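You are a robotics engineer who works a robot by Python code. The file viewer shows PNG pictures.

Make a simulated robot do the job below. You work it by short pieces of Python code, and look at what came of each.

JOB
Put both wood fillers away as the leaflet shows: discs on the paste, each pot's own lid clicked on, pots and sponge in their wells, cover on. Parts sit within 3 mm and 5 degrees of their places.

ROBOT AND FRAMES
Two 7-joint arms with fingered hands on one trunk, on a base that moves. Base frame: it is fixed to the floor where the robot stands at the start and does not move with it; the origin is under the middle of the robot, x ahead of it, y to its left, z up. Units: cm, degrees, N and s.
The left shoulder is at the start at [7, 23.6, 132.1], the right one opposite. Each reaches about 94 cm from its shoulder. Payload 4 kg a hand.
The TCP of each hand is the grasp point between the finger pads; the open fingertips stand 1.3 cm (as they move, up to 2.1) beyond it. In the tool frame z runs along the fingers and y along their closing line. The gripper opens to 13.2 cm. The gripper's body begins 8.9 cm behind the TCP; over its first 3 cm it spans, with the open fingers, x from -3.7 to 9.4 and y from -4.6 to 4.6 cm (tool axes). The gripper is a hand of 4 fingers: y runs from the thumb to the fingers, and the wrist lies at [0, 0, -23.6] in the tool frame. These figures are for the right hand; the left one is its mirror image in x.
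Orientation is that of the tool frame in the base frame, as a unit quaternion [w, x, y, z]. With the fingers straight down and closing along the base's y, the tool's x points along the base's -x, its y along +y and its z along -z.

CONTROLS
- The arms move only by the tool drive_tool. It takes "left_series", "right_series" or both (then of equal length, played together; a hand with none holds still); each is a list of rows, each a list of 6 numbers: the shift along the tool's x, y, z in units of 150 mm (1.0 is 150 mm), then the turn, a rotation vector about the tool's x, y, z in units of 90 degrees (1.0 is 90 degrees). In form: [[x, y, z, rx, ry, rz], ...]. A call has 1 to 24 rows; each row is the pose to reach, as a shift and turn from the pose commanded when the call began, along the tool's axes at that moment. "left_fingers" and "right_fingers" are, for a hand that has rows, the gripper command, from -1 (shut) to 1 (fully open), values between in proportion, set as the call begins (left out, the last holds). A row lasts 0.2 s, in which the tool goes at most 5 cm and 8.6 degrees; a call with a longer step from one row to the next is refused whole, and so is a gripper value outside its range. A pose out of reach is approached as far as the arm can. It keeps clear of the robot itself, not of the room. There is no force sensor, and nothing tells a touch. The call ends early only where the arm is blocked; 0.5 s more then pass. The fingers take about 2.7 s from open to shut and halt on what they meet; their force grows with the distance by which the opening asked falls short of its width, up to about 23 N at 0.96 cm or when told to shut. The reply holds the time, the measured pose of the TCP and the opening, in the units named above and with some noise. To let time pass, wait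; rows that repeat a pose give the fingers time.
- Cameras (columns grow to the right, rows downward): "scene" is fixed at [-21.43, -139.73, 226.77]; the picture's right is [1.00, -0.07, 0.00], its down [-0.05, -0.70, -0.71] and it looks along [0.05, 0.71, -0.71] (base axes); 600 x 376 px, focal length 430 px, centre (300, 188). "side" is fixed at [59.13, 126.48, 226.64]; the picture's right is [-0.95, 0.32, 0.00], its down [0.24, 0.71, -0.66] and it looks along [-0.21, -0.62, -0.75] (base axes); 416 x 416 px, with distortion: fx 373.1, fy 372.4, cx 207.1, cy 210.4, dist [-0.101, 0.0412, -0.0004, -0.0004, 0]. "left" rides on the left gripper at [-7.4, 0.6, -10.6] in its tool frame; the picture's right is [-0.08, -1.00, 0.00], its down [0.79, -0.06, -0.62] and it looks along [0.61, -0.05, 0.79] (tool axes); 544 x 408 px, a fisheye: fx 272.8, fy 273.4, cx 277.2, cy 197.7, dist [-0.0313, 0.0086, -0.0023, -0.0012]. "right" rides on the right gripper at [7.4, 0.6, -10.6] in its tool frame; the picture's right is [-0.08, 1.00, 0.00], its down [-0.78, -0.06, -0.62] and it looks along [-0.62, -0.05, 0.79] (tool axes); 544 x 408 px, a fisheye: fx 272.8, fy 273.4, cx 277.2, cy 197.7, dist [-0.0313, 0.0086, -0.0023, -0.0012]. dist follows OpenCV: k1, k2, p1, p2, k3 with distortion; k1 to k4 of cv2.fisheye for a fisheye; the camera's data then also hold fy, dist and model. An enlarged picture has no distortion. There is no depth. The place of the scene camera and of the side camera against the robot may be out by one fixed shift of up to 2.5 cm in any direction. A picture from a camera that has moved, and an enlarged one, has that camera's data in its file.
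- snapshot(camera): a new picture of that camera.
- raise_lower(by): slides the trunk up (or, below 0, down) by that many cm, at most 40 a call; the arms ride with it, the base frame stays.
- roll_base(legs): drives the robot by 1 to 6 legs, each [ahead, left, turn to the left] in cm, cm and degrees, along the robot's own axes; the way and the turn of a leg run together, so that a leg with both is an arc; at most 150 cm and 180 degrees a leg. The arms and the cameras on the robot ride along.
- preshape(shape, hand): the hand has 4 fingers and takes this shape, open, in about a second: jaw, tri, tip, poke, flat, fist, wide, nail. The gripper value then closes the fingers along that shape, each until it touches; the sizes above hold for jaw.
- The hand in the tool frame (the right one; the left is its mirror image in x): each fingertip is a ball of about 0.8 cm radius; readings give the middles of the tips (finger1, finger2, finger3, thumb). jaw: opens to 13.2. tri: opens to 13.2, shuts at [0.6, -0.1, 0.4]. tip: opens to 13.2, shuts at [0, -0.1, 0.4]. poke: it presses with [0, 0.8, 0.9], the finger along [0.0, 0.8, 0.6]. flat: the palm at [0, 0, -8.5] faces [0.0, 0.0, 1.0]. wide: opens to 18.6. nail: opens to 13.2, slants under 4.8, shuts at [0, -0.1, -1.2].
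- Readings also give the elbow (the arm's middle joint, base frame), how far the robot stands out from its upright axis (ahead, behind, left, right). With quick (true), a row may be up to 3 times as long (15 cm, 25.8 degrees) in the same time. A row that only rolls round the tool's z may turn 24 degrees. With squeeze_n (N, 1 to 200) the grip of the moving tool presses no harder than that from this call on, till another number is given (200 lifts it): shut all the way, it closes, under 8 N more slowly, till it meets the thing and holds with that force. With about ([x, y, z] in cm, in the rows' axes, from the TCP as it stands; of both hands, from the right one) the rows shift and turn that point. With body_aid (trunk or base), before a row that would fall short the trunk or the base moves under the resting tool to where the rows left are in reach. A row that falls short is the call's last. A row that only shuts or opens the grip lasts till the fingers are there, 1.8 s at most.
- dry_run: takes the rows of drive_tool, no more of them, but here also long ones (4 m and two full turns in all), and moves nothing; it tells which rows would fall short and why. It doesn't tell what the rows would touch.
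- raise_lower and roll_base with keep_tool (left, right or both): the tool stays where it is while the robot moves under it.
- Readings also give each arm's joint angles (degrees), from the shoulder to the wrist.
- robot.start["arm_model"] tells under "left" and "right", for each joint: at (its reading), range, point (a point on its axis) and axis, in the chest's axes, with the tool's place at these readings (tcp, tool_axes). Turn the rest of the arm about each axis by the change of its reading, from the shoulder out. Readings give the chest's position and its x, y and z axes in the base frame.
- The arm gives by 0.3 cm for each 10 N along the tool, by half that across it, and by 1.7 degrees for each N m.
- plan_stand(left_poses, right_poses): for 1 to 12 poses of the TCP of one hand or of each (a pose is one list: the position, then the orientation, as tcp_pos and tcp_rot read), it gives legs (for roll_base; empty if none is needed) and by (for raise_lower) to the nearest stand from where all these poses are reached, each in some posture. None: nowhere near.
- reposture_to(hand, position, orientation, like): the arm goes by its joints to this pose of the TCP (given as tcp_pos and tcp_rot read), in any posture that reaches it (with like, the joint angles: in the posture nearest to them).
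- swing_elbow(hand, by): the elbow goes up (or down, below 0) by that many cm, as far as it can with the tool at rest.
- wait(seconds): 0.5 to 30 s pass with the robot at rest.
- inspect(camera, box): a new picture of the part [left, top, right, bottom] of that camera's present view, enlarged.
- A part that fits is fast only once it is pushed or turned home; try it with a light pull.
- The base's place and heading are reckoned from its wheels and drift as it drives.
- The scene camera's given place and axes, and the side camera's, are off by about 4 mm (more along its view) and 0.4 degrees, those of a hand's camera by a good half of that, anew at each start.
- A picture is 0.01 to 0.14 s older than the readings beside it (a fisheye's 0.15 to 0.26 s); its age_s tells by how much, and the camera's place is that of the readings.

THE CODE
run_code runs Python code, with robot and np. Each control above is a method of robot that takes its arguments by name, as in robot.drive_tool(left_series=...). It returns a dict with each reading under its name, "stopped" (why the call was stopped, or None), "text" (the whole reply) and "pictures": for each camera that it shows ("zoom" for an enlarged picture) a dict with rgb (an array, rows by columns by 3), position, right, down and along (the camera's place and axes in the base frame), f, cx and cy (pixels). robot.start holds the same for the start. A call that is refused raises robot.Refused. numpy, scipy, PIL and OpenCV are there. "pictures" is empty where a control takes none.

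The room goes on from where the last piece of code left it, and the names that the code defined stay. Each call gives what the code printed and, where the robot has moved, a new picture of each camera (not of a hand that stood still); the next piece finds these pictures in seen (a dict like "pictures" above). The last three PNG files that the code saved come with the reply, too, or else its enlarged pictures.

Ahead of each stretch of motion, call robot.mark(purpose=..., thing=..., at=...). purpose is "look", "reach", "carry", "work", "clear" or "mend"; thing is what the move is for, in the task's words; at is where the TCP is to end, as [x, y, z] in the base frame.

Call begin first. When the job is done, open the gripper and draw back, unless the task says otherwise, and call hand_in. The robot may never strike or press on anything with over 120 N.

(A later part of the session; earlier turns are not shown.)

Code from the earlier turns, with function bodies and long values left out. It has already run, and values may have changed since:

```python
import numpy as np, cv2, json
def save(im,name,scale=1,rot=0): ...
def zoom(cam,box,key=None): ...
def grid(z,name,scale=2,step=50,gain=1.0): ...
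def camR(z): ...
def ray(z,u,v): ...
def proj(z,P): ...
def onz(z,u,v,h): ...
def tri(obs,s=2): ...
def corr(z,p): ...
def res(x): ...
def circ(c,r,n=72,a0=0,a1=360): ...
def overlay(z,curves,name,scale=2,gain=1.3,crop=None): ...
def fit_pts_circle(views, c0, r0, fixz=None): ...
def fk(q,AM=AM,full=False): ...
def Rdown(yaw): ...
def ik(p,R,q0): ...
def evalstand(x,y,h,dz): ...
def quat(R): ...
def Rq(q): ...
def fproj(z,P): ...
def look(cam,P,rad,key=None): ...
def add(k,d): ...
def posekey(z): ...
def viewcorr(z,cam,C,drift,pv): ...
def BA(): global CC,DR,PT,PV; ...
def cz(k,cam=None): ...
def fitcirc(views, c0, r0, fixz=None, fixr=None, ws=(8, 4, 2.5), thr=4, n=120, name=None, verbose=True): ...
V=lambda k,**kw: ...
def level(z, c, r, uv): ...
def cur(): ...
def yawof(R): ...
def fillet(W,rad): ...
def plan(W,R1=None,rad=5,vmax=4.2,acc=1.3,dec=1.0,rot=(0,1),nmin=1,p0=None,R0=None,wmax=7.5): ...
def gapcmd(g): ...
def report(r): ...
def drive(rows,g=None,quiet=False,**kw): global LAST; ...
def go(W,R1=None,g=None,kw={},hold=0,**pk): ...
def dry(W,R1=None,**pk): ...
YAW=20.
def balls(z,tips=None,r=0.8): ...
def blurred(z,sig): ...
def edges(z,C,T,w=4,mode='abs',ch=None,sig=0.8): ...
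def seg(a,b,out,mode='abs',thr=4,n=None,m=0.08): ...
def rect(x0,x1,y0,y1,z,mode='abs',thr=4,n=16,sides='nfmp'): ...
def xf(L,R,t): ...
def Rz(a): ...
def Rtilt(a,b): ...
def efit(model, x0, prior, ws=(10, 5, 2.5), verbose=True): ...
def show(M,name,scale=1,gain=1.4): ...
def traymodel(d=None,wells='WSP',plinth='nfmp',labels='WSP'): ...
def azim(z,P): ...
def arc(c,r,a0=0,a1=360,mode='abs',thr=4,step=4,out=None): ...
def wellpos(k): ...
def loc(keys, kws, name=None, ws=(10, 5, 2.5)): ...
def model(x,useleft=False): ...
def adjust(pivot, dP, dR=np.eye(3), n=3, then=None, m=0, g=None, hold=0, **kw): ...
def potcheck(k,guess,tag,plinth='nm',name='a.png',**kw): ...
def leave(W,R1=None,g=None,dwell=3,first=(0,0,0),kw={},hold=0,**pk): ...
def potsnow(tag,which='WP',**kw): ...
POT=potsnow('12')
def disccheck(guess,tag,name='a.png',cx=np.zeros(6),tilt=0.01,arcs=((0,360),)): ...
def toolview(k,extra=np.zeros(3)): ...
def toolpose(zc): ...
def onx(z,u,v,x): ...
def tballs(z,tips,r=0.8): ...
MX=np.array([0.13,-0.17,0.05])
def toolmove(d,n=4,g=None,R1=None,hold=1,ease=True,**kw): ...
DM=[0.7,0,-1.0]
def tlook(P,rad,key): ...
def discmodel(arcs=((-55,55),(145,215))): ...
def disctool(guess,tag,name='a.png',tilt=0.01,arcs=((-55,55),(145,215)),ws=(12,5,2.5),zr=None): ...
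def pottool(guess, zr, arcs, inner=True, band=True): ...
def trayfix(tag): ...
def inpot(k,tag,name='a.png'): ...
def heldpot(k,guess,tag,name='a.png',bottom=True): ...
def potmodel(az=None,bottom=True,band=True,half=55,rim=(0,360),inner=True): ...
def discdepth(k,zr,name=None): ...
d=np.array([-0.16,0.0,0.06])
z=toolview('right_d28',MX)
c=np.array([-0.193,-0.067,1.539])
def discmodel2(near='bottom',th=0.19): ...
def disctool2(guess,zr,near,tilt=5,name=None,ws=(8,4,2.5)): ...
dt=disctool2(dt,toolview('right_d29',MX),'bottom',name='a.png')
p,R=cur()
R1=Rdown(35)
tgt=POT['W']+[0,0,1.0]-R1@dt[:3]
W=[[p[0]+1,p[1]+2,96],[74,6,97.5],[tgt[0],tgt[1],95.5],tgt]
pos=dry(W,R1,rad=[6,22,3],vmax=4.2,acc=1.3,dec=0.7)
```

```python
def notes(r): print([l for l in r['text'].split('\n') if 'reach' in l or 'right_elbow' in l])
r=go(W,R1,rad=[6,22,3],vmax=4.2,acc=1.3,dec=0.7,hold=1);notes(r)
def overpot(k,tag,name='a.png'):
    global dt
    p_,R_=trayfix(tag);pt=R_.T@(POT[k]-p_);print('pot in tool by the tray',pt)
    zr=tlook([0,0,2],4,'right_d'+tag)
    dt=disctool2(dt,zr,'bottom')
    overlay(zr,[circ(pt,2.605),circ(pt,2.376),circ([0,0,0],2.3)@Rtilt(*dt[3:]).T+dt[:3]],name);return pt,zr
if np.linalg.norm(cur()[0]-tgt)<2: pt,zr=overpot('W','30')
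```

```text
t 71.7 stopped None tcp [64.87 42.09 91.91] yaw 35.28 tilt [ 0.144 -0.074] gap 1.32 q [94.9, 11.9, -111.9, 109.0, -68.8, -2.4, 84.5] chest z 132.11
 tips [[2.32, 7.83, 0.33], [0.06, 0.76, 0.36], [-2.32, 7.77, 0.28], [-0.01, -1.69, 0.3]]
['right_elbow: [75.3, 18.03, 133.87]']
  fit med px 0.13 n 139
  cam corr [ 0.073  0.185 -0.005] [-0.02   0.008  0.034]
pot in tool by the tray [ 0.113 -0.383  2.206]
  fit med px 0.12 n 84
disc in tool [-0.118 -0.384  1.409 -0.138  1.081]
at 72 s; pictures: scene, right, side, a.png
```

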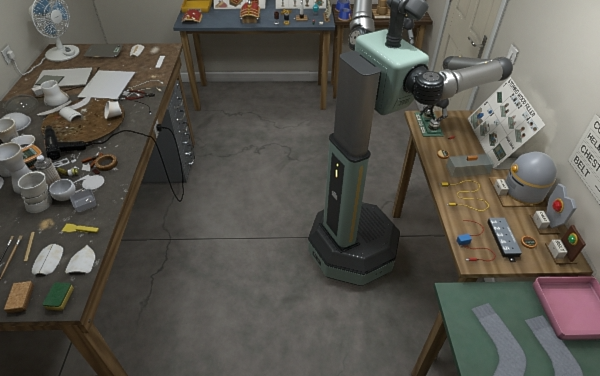

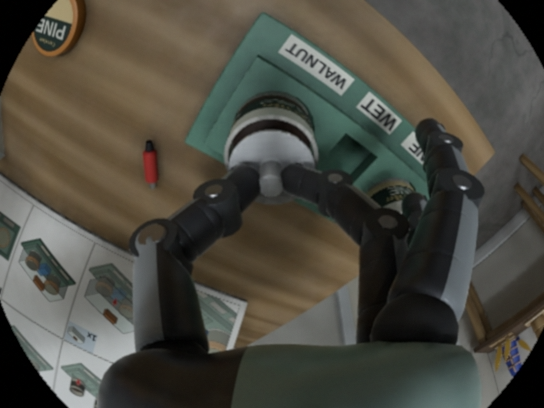

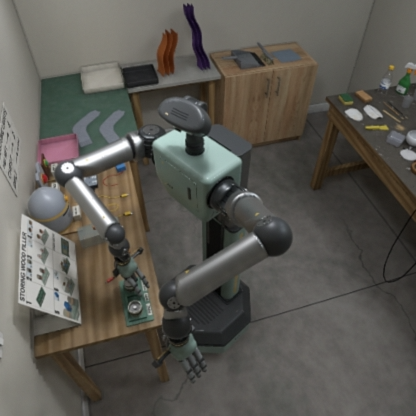

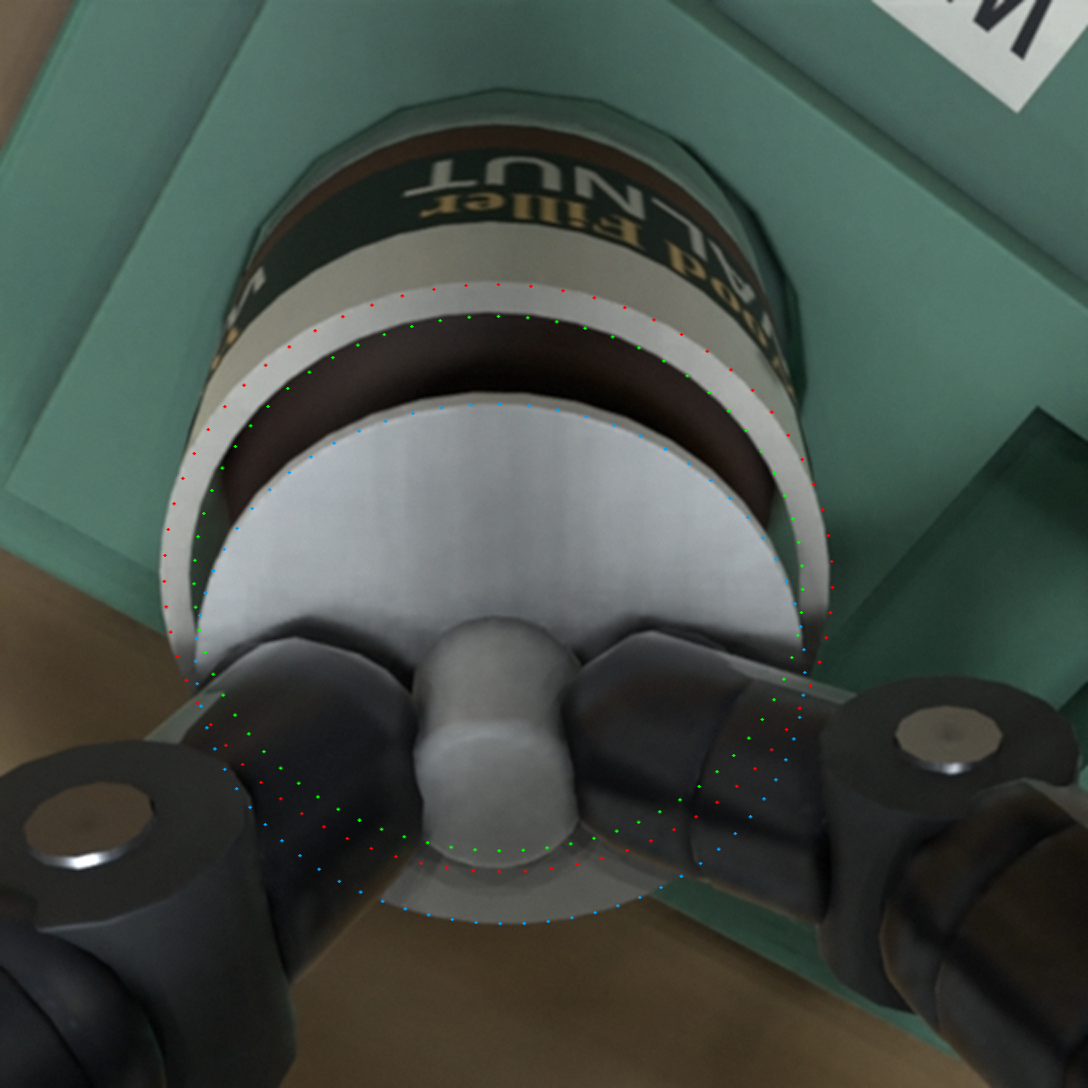

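```python
d=[0.21,-0.02]
rows=[[*d,0.1],[*d,0.3],[*d,0.55],[*d,0.85],[*d,1.1],[*d,1.25],[*d,1.25],[*d,1.25]]
r=drive([list(np.array(a)/15)+[0,0,0] for a in rows])
p_,R_=trayfix('31');pt=R_.T@(POT['W']-p_);print('pot in tool by the tray',pt)
zr=tlook([0,0,1],4,'right_d31')
overlay(zr,[circ(pt,2.605),circ(pt,2.376),circ([0,0,0],2.3)@Rtilt(*dt[3:]).T+dt[:3],circ([0,0,-1.35],0.63,36)@Rtilt(*dt[3:]).T+dt[:3]],'a.png');
```

```text
t 73.4 stopped None tcp [64.82 42.1  91.24] yaw 35.17 tilt [ 0.248 -0.402] gap 1.4 q [94.1, 11.4, -112.4, 108.1, -68.7, -2.9, 84.2] chest z 132.19
 tips [[2.32, 7.83, 0.33], [0.01, 1.01, 0.47], [-2.28, 7.83, 0.41], [-0.07, -1.64, 0.15]]
  fit med px 0.12 n 134
  cam corr [ 0.064 -0.197 -0.018] [ 0.019 -0.026 -0.02 ]
pot in tool by the tray [-0.062 -0.208  1.498]
at 74 s; pictures: scene, right, side, a.png
```

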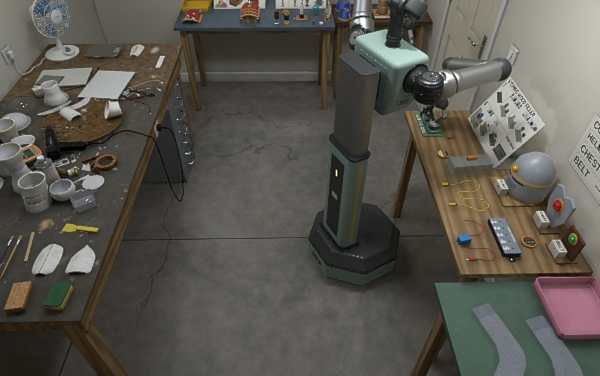

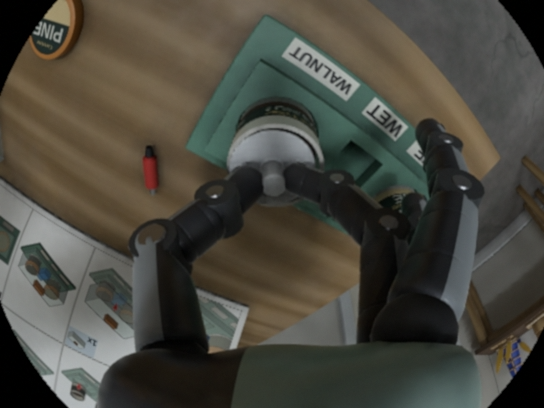

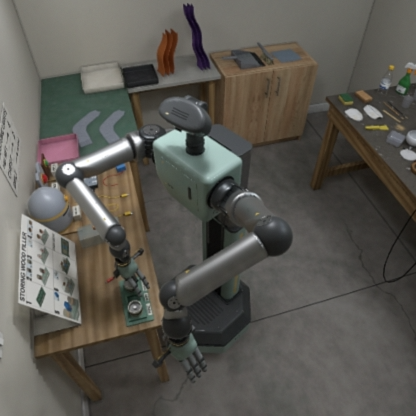

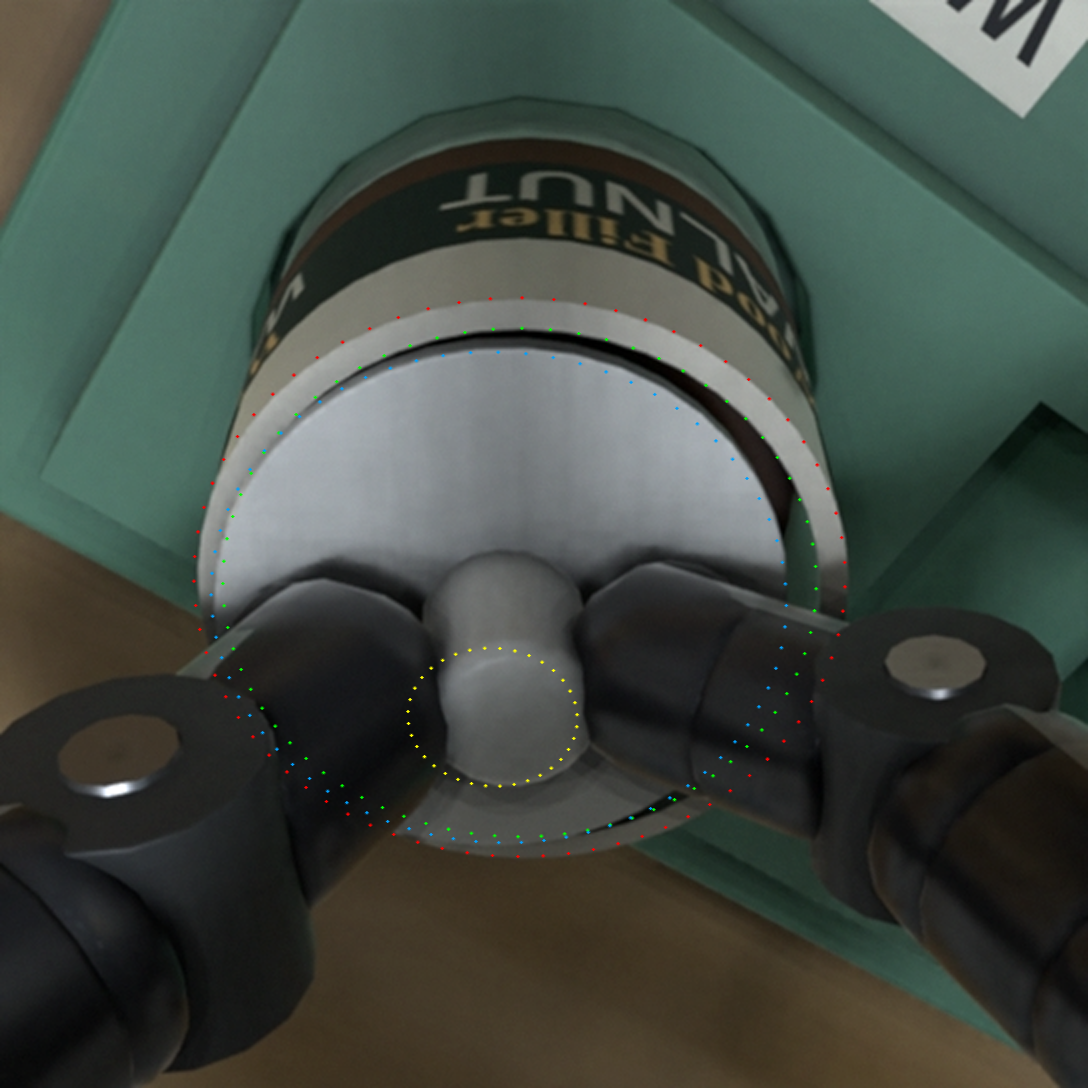

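```python
robot.mark(purpose='mend',thing='second disc',at=[64.8,42.2,90.7])
rows=[[0,0.0,-0.6],[0,0.1,-0.9],[0,0.14,-0.9],[0,0.14,-0.9]]
r=drive([list(np.array(a)/15)+[0,0,0] for a in rows])
p_,R_=trayfix('32');pt=R_.T@(POT['W']-p_);print('pot in tool by the tray',pt)
zr=tlook([0,0,1.5],3.6,'right_d32')
m=lambda x:[(zr,xf(pottool(None,None,((-70,70),),inner=True),np.eye(3),x[:3]))]
pt=efit(m,pt,lambda x:(x[2:]-pt[2])/0.02,ws=(8,4,2.5));print('pot',pt)
dt=disctool2(dt,zr,'bottom',tilt=10)
Rt=Rtilt(*dt[3:])
overlay(zr,[circ(pt,2.605),circ(pt,2.376),circ([0,0,0],2.3)@Rt.T+dt[:3],circ([0,0,-1.35],0.63,36)@Rt.T+dt[:3],circ([0,0,0],0.65,36)@Rt.T+dt[:3]],'a.png');
```

```text
t 74.5 stopped None tcp [64.46 42.06 91.63] yaw 35.17 tilt [-0.184 -0.179] gap 1.36 q [94.3, 11.8, -111.8, 108.9, -68.8, -2.6, 84.5] chest z 132.05
 tips [[2.32, 7.83, 0.33], [0.02, 0.8, 0.39], [-2.37, 7.7, 0.45], [-0.05, -1.79, 0.3]]
  fit med px 0.11 n 139
  cam corr [0.106 0.066 0.081] [-0.009  0.012  0.011]
pot in tool by the tray [-0.23  -0.371  1.859]
  fit med px 0.17 n 197
pot [-0.232 -0.336  1.863]
  fit med px 0.19 n 74
disc in tool [-0.18  -0.398  1.521 -3.241  2.408]
at 75 s; pictures: scene, right, side, a.png
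```

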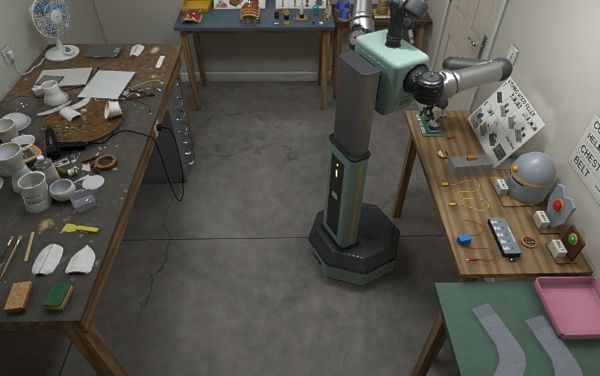

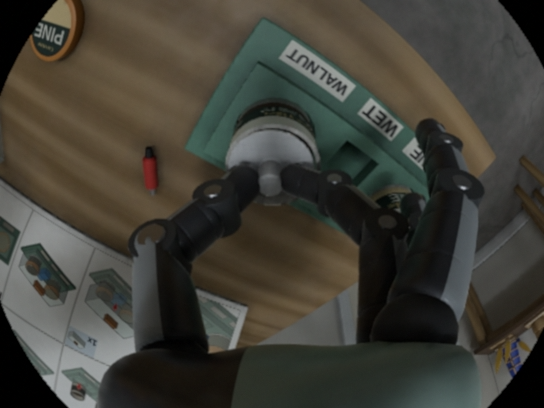

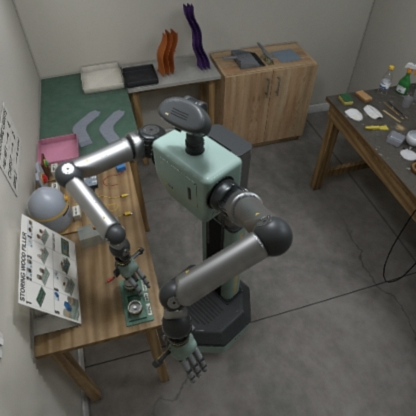

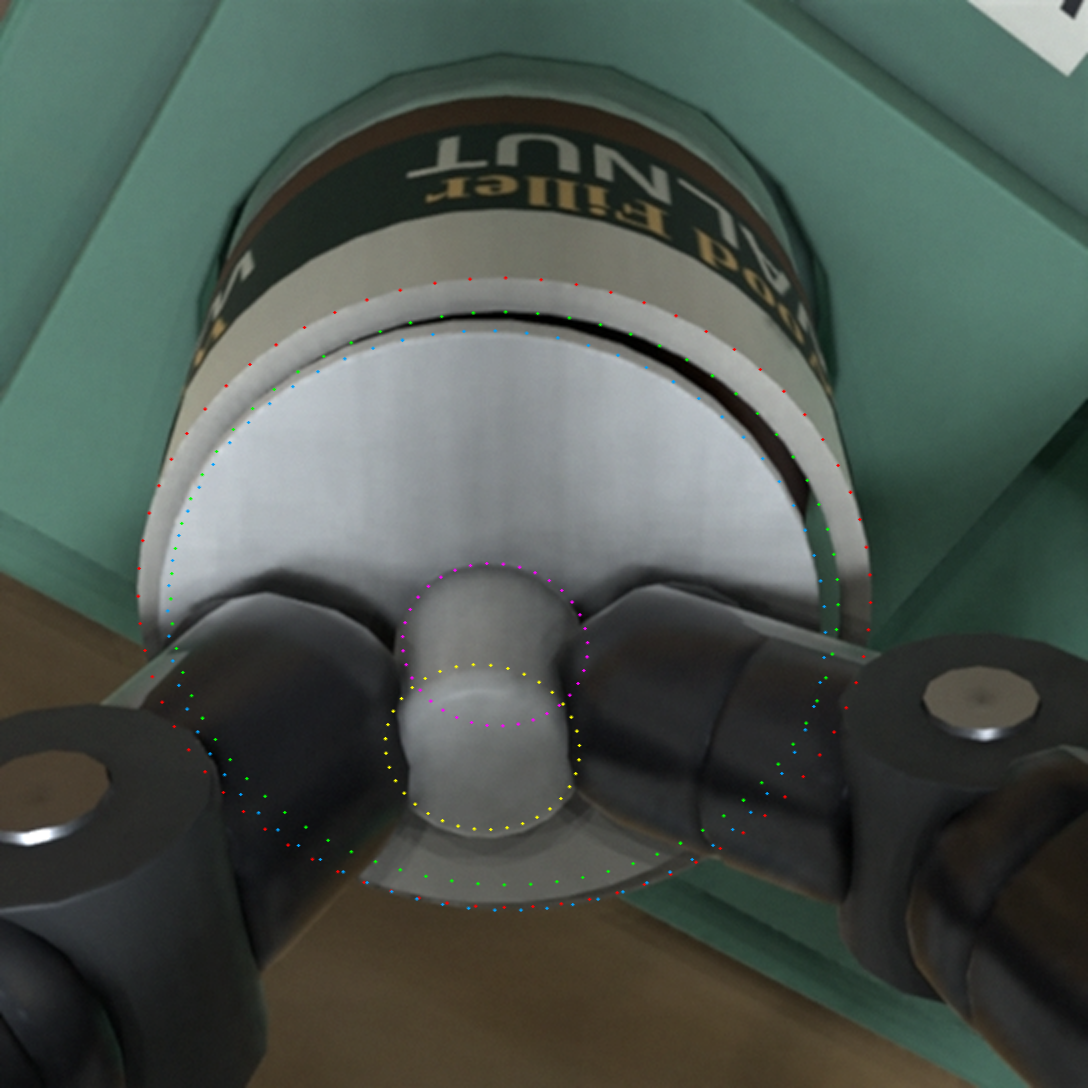

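```python
def trows(rows,**kw): return drive([list(np.array(a)/15)+[0,0,0] for a in rows],**kw)
r=trows([[-0.08,0.11,0.12]]*2)
def discpot(k,tag):
    p_,R_=trayfix(tag);pt=R_.T@(POT[k]-p_)
    zr=tlook([0,0,1.5],3.6,'right_d'+tag)
    m=lambda x:[(zr,xf(pottool(None,None,((-70,70),),inner=True),np.eye(3),x[:3]))]
    pt=efit(m,pt,lambda x:(x[2:]-pt[2])/0.02,ws=(8,4,2.5));print('pot',pt)
    Rt=Rtilt(*dt[3:])
    overlay(zr,[circ(pt,2.605),circ(pt,2.376),circ([0,0,0],2.3)@Rt.T+dt[:3],circ([0,0,-1.35],0.63,36)@Rt.T+dt[:3],circ([0,0,0],0.65,36)@Rt.T+dt[:3]],'a.png');return pt
dt=np.array([-0.125,-0.41,1.42,-0.3,1.2])
pt=discpot('W','33')
```

```text
t 75.1 stopped None tcp [64.68 42.43 91.51] yaw 35.17 tilt [-0.293 -0.213] gap 1.35 q [94.2, 11.5, -111.8, 108.3, -68.8, -2.5, 84.3] chest z 132.06
 tips [[2.32, 7.83, 0.33], [0.02, 0.8, 0.39], [-2.37, 7.7, 0.45], [-0.05, -1.79, 0.3]]
  fit med px 0.12 n 139
  cam corr [ 0.025 -0.084  0.023] [ 0.013  0.005 -0.02 ]
  fit med px 0.17 n 217
pot [-0.03  -0.465  1.812]
at 75 s; pictures: scene, side, a.png
```

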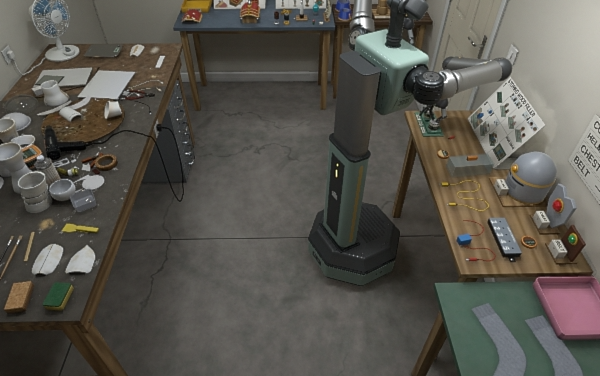

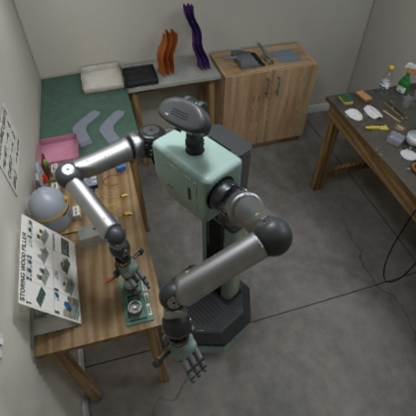

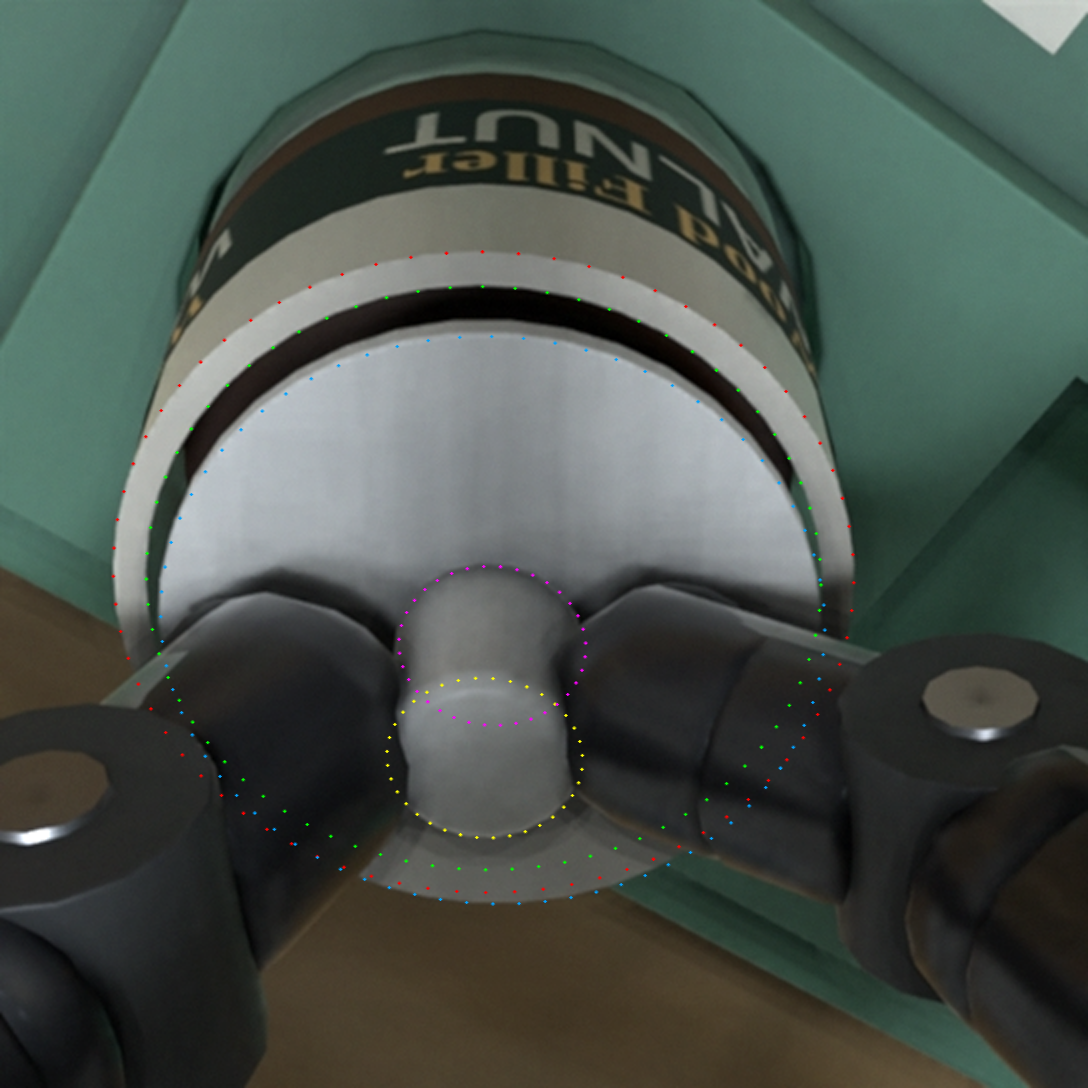

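```python
r=trows([[0.06,-0.045,0.15],[0.06,-0.045,0.35],[0.06,-0.045,0.55],[0.06,-0.045,0.55]])
pt=discpot('W','34')
```

```text
t 76.0 stopped None tcp [64.5  42.23 90.85] yaw 35.17 tilt [-0.293 -0.213] gap 1.36 q [93.5, 11.5, -112.3, 108.1, -68.4, -3.2, 84.0] chest z 132.06
 tips [[2.32, 7.83, 0.33], [0.02, 0.8, 0.39], [-2.37, 7.7, 0.45], [-0.05, -1.79, 0.3]]
  fit med px 0.11 n 139
  cam corr [0.078 0.067 0.087] [-0.014  0.026 -0.008]
  fit med px 0.29 n 214
pot [-0.123 -0.466  1.293]
at 76 s; pictures: scene, right, side, a.png
```

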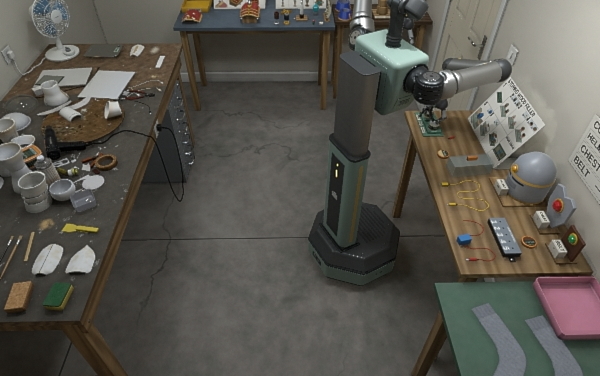

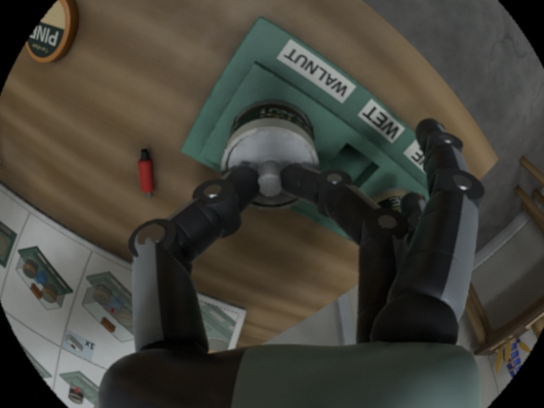

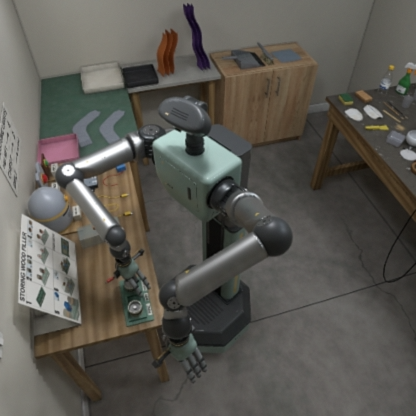

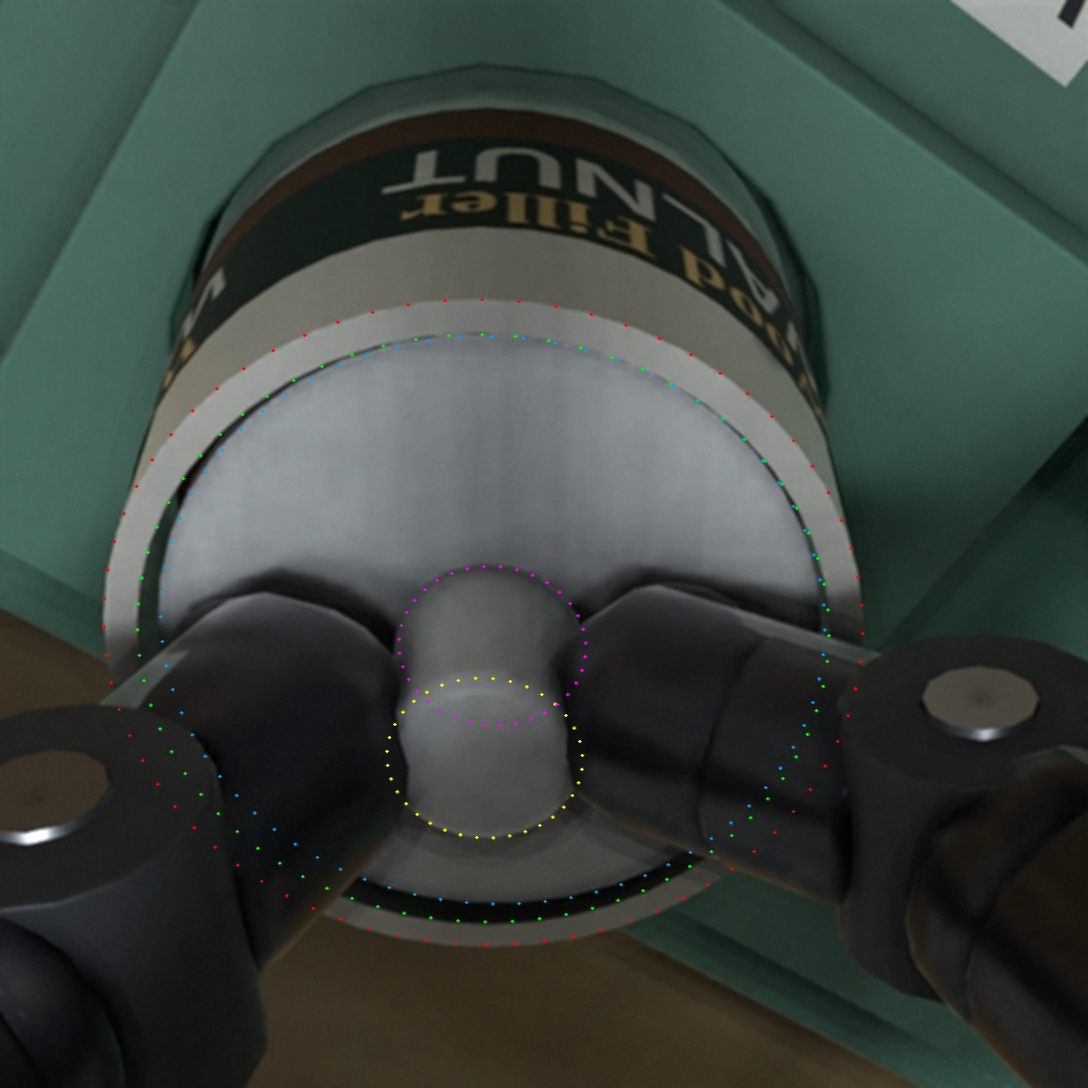

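```python
robot.mark(purpose='carry',thing='second disc',at=[64.5,42.2,90.5])
r=trows([[0,-0.02,0.2],[0,-0.02,0.35]])
robot.mark(purpose='clear',thing='second disc',at=[64.6,42.0,95])
r=trows([[0,-0.05,0],[0,-0.15,0],[0,-0.25,0],[0,-0.28,0],[0,-0.28,0]],g=1.9)
pt=discpot('W','35')
```

```text
t 76.9 stopped None tcp [64.56 42.33 90.48] yaw 35.17 tilt [-0.328 -0.104] gap 1.36 q [93.2, 11.6, -112.5, 107.9, -68.2, -3.5, 83.7] chest z 132.06
 tips [[2.32, 7.83, 0.33], [0.02, 0.8, 0.39], [-2.37, 7.7, 0.45], [-0.05, -1.79, 0.3]]
t 79.0 stopped None tcp [64.86 42.05 90.56] yaw 35.17 tilt [-0.328 -0.104] gap 1.93 q [93.2, 12.0, -112.6, 108.0, -68.1, -3.6, 83.4] chest z 132.06
 tips [[2.29, 7.94, 0.33], [-0.08, 1.01, 0.26], [-2.33, 7.85, 0.32], [0.04, -1.9, 0.19]]
  fit med px 0.11 n 135
  cam corr [ 0.134  0.018 -0.138] [-0.001 -0.027  0.007]
  fit med px 1.45 n 48
pot [-0.114 -0.084  0.829]
at 79 s; pictures: scene, right, side, a.png
```

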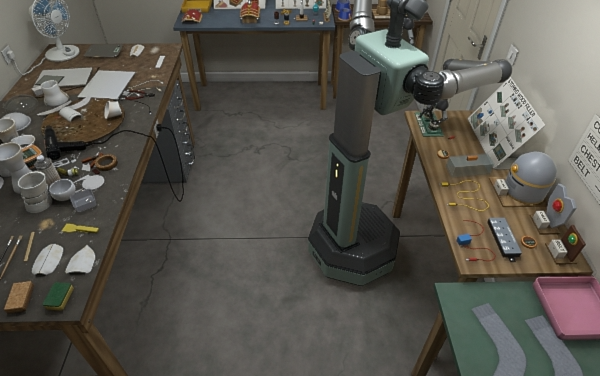

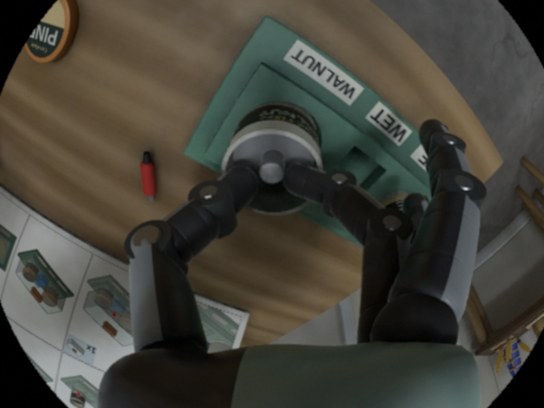

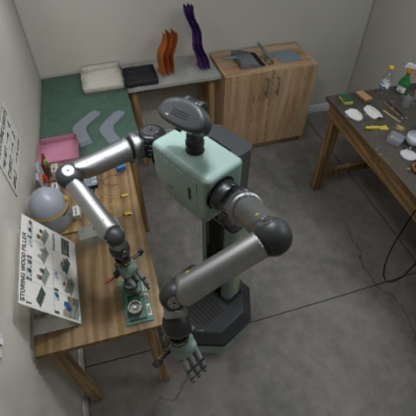

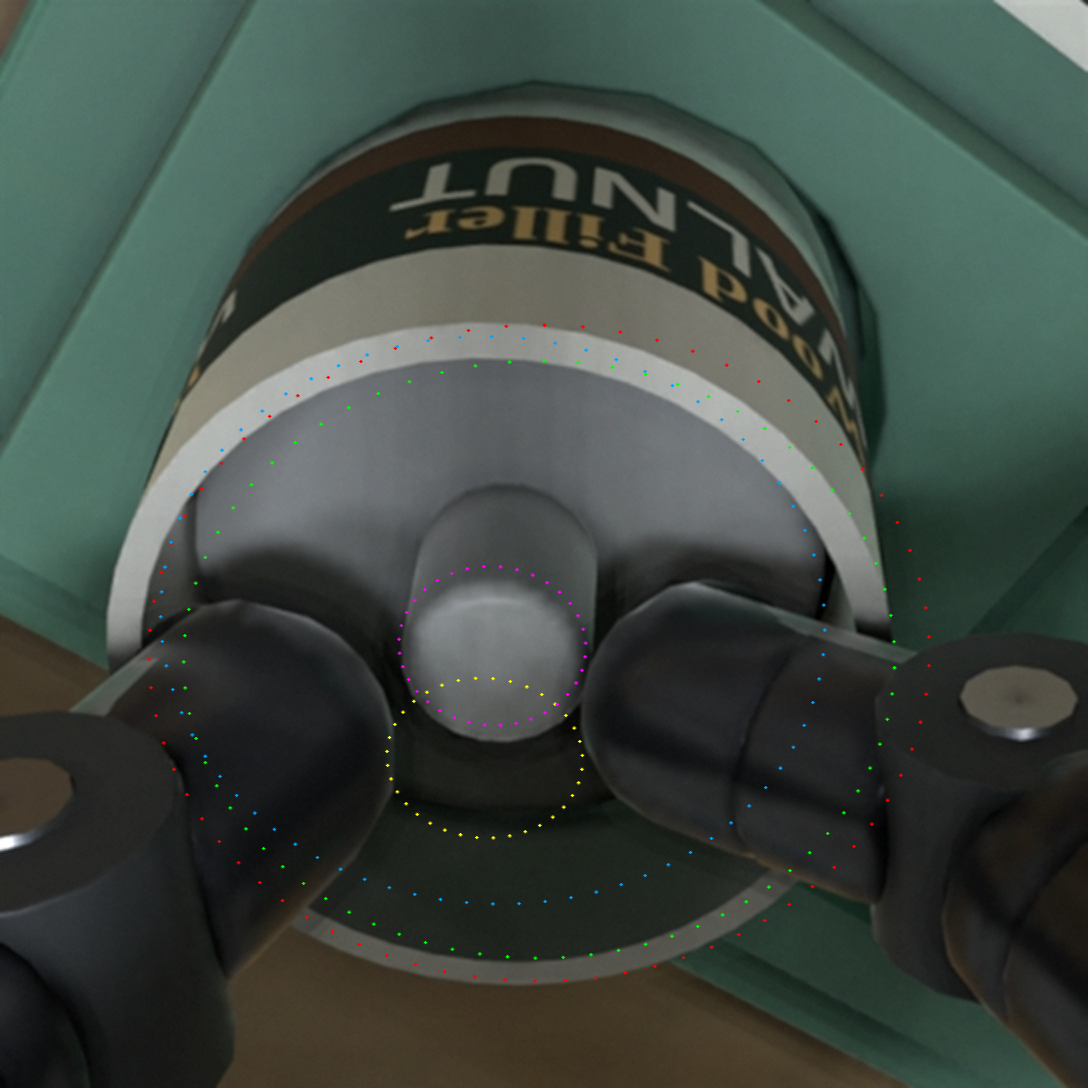

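```python
r=trows([[0,0.08,0],[0,0.16,0],[0,0.2,-0.05],[0,0.2,-0.25],[0,0.2,-0.6],[0,0.2,-1.0],[0,0.2,-1.3]],g=0.9)
x,foot=heldpot('W',np.array([*wellpos('W')[:2],89.75]),'36',bottom=False)
POT['W']=x[:3].copy()
cx=loc(['right_t36'],[dict(wells='',plinth='n')]);discdepth('W',corr(cz('right_h36'),cx))
```

```text
t 80.8 stopped None tcp [64.66 42.12 91.98] yaw 35.17 tilt [-0.219 -0.069] gap 0.82 q [94.4, 12.0, -111.3, 108.9, -69.3, -2.4, 84.4] chest z 132.06
 tips [[2.26, 10.22, -1.16], [0.03, 1.23, 0.48], [-2.25, 10.22, -1.17], [-0.02, -1.47, 0.33]]
  fit med px 0.10 n 167
  cam corr [ 0.097 -0.08  -0.305] [ 0.062 -0.033 -0.086]
  fit med px 0.16 n 201
pot [65.045 41.882 89.769 -0.034  0.109] foot-well [ 0.024 -0.177 -1.002]
in tool [ 0.005 -0.385  1.935]
  fit med px 0.10 n 167
  cam corr [ 0.097 -0.08  -0.305] [ 0.062 -0.033 -0.086]
  fit med px 0.34 n 76
disc top from the rim [ 0.069 -0.003 -1.806]
at 81 s; pictures: scene, right, side, a.png
```

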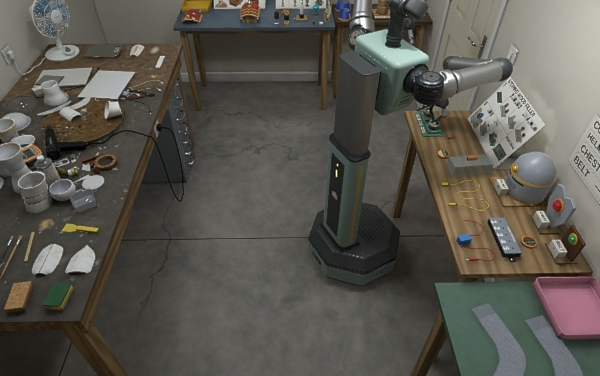

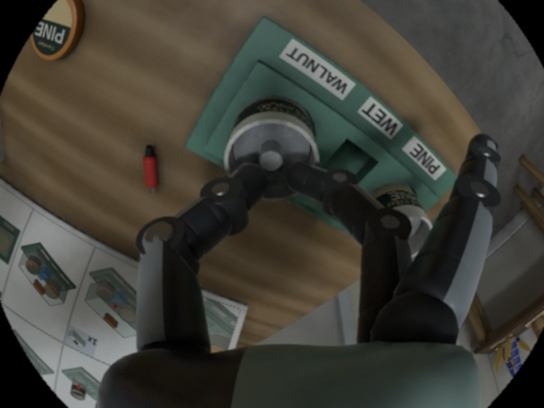

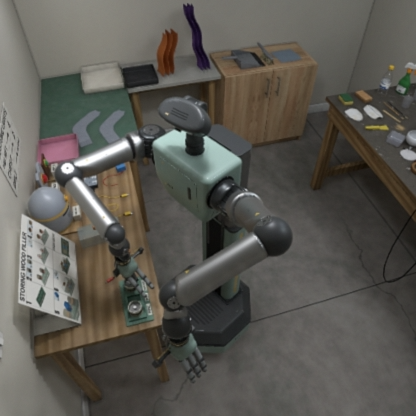

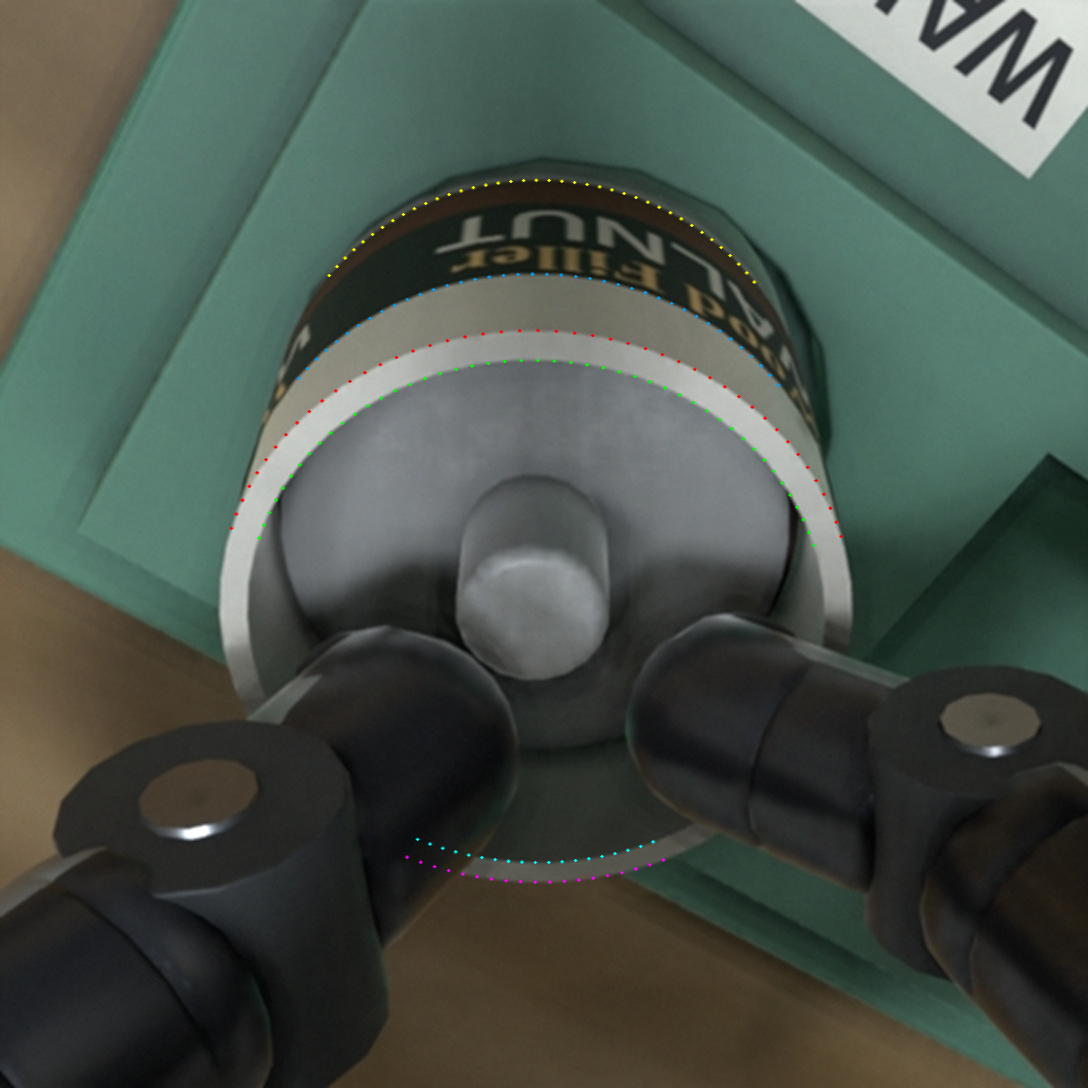

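```python
p,R=cur();R1=Rdown(YAW)
tgt=np.array([64.6,24.3,91.0])
robot.mark(purpose='reach',thing='pine lid',at=[64.6,21.8,85.3])
r=go([p+[0,0,2.2],[tgt[0],tgt[1]+5,p[2]+2.2],tgt],R1,g=5,rad=[2.2,4],vmax=4,dec=0.9)
LAST=r=robot.preshape(shape='jaw',hand='right');report(r)
p_,R_=toolpose(cz(robot.snapshot(camera='right')['pictures']['right']));g0=R_.T@(np.array([64.55,21.8,85.1])-p_);print(g0)
zr=tlook(g0,3.8,'right_l37')
def fitc(zr,c,r,mode,a=(0,360),fixr=True,ws=(30,15,6,3),out=None):
    m=lambda x:[(zr,[arc(x[:3],x[3],*a,mode=mode,step=2,thr=3,out=out)])]
    return efit(m,[*c,r],lambda x:[(x[3]-r)/0.001] if fixr else (x[:3]-c)/0.001,ws=ws)
lab=fitc(zr,g0,2.49,[1,0,-1.3]);print(lab)
overlay(zr,[circ(lab[:3],2.49),circ(lab[:3],2.92),circ(lab[:3]+[0,0,1.2],2.95)],'a.png');
```

```text
t 83.1 stopped None tcp [64.64 24.17 91.02] yaw 19.92 tilt [ 0.02  -0.113] gap 4.92 q [94.0, 40.4, -118.1, 133.3, -69.1, -14.9, 93.5] chest z 132.39
 tips [[2.35, 10.29, -1.28], [0.03, 3.26, 0.54], [-2.25, 10.22, -1.17], [-0.01, -3.43, 0.47]]
t 84.0 stopped None tcp [64.62 24.18 91.02] yaw 19.92 tilt [ 0.04  -0.226] gap 13.2 q [94.0, 40.3, -118.0, 133.3, -69.1, -14.9, 93.6] chest z 132.39
 tips [[2.29, 7.5, 0.51], [-0.03, 7.24, 0.58], [-2.27, 7.4, 0.46], [0.03, -7.28, 0.48]]
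[ 1.017 -2.355  5.921]
  fit med px 0.12 n 180
[ 1.149 -2.24   5.763  2.49 ]
at 84 s; pictures: scene, right, side, a.png
```

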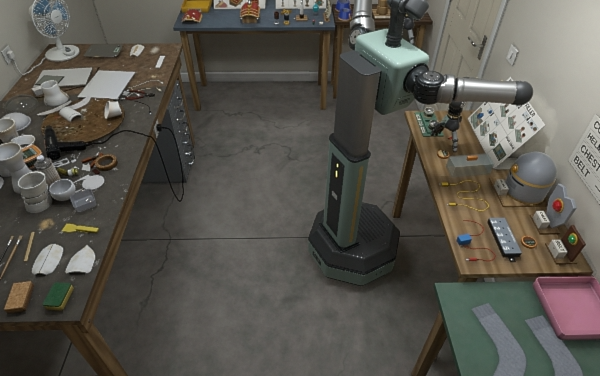

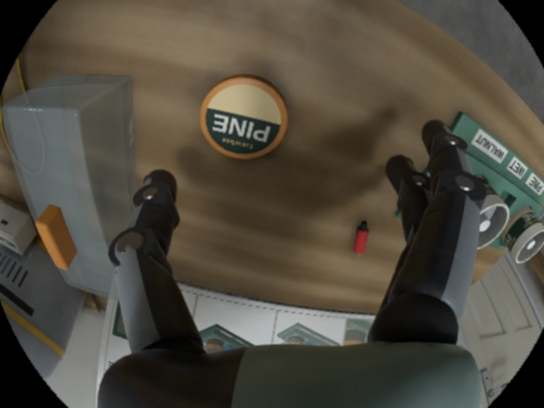

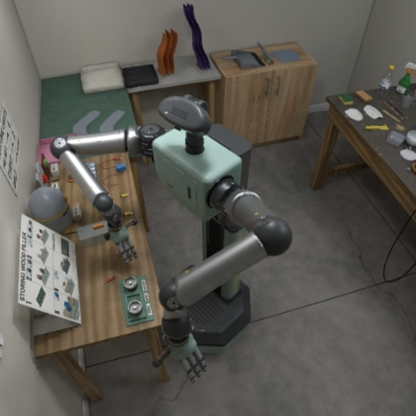

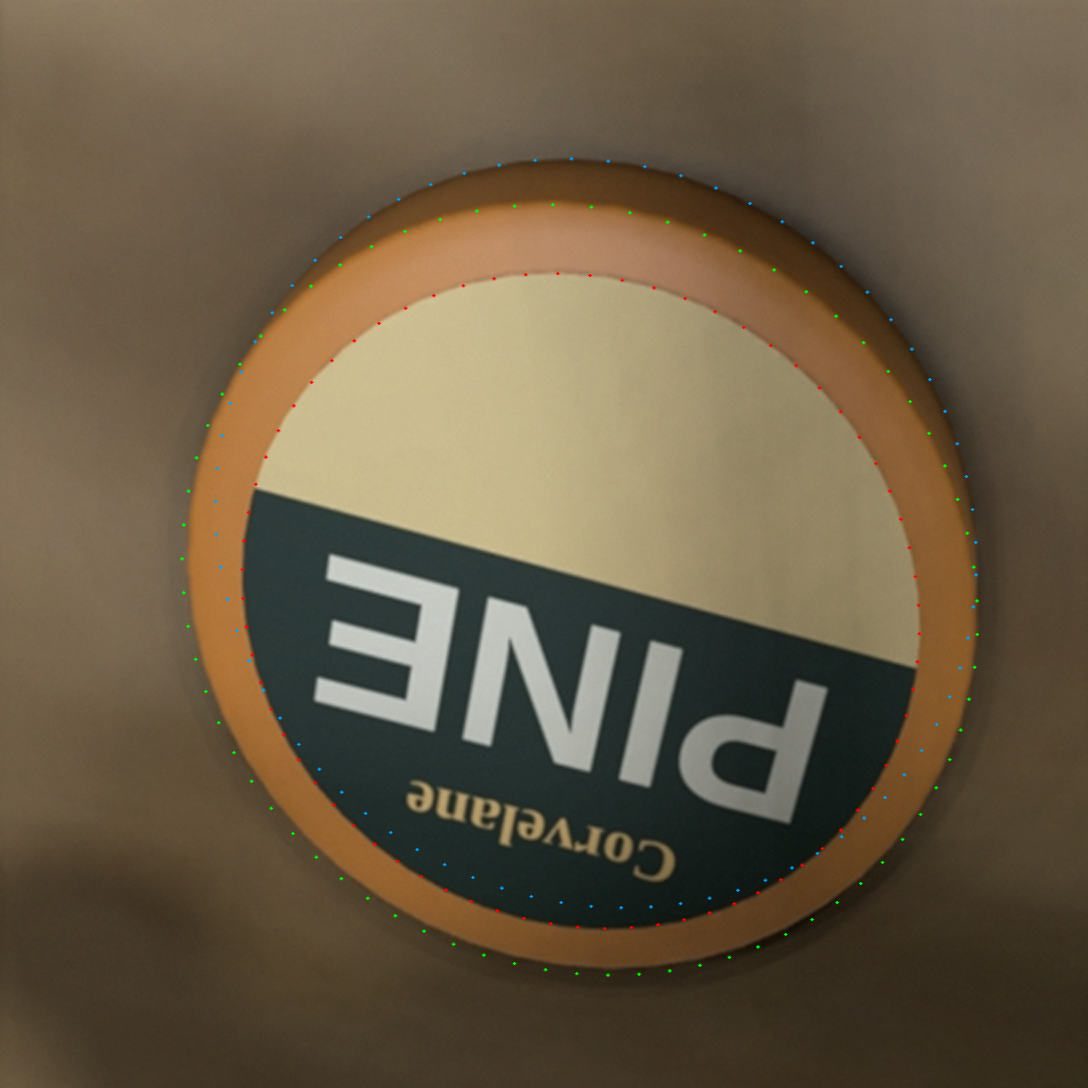

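```python
LD=dict(rl=2.51,rt=2.93,zt=-0.1,rb=2.95,zb=-1.25)
LAB=[1,0,-1.3];ORG=[-1,0.3,0.5]
def lidmodel(az,label=((0,360),),top=True,bottom=50,far=((110,250),),lab=None):
    # origin: label centre, z up ; az: towards the camera
    L=[arc([0,0,0],LD['rl'],az+a,az+b,mode=lab or LAB,thr=4,step=3) for a,b in label]
    if top: L.append(arc([0,0,LD['zt']],LD['rt'],az-50,az+50,mode='down',thr=3,step=3))
    L+=[arc([0,0,LD['zt']],LD['rt'],az+a,az+b,mode=ORG,thr=3,step=3) for a,b in far]
    if bottom: L.append(arc([0,0,LD['zb']],LD['rb'],az-bottom,az+bottom,mode=ORG,thr=2,step=3,out=[0,0,-1]))
    return L
ks=['right_l37','right_L2','right_M1','left_T','right_L1'];base=[cz(k) for k in ks]
def model(x):
    LD.update(rl=x[3],rt=x[4],zt=x[5],zb=x[6],rb=x[4]+0.01)
    return [(corr(z,np.r_[x[7+3*i:10+3*i],0,0,0]),xf(lidmodel(azim(z,x[:3]),bottom=40),np.eye(3),x[:3])) for i,z in enumerate(base)]
x=efit(model,[64.5,21.8,85.15,2.51,2.93,-0.1,-1.25]+[0]*15,lambda x:x[7:]/0.1,ws=(24,12,6,3,2));print(x[:7],x[7:].reshape(-1,3));show(model(x)[:3],'a.png')
```

```text
fit med px 0.14 n 1063
[64.538 21.767 85.236  2.494  2.912 -0.112 -1.219] [[-0.129  0.088  0.065]
 [ 0.053  0.016 -0.017]
 [ 0.034 -0.015 -0.02 ]
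 [-0.037  0.058  0.002]
 [ 0.002 -0.076  0.025]]
at 84 s; pictures: a.png
```

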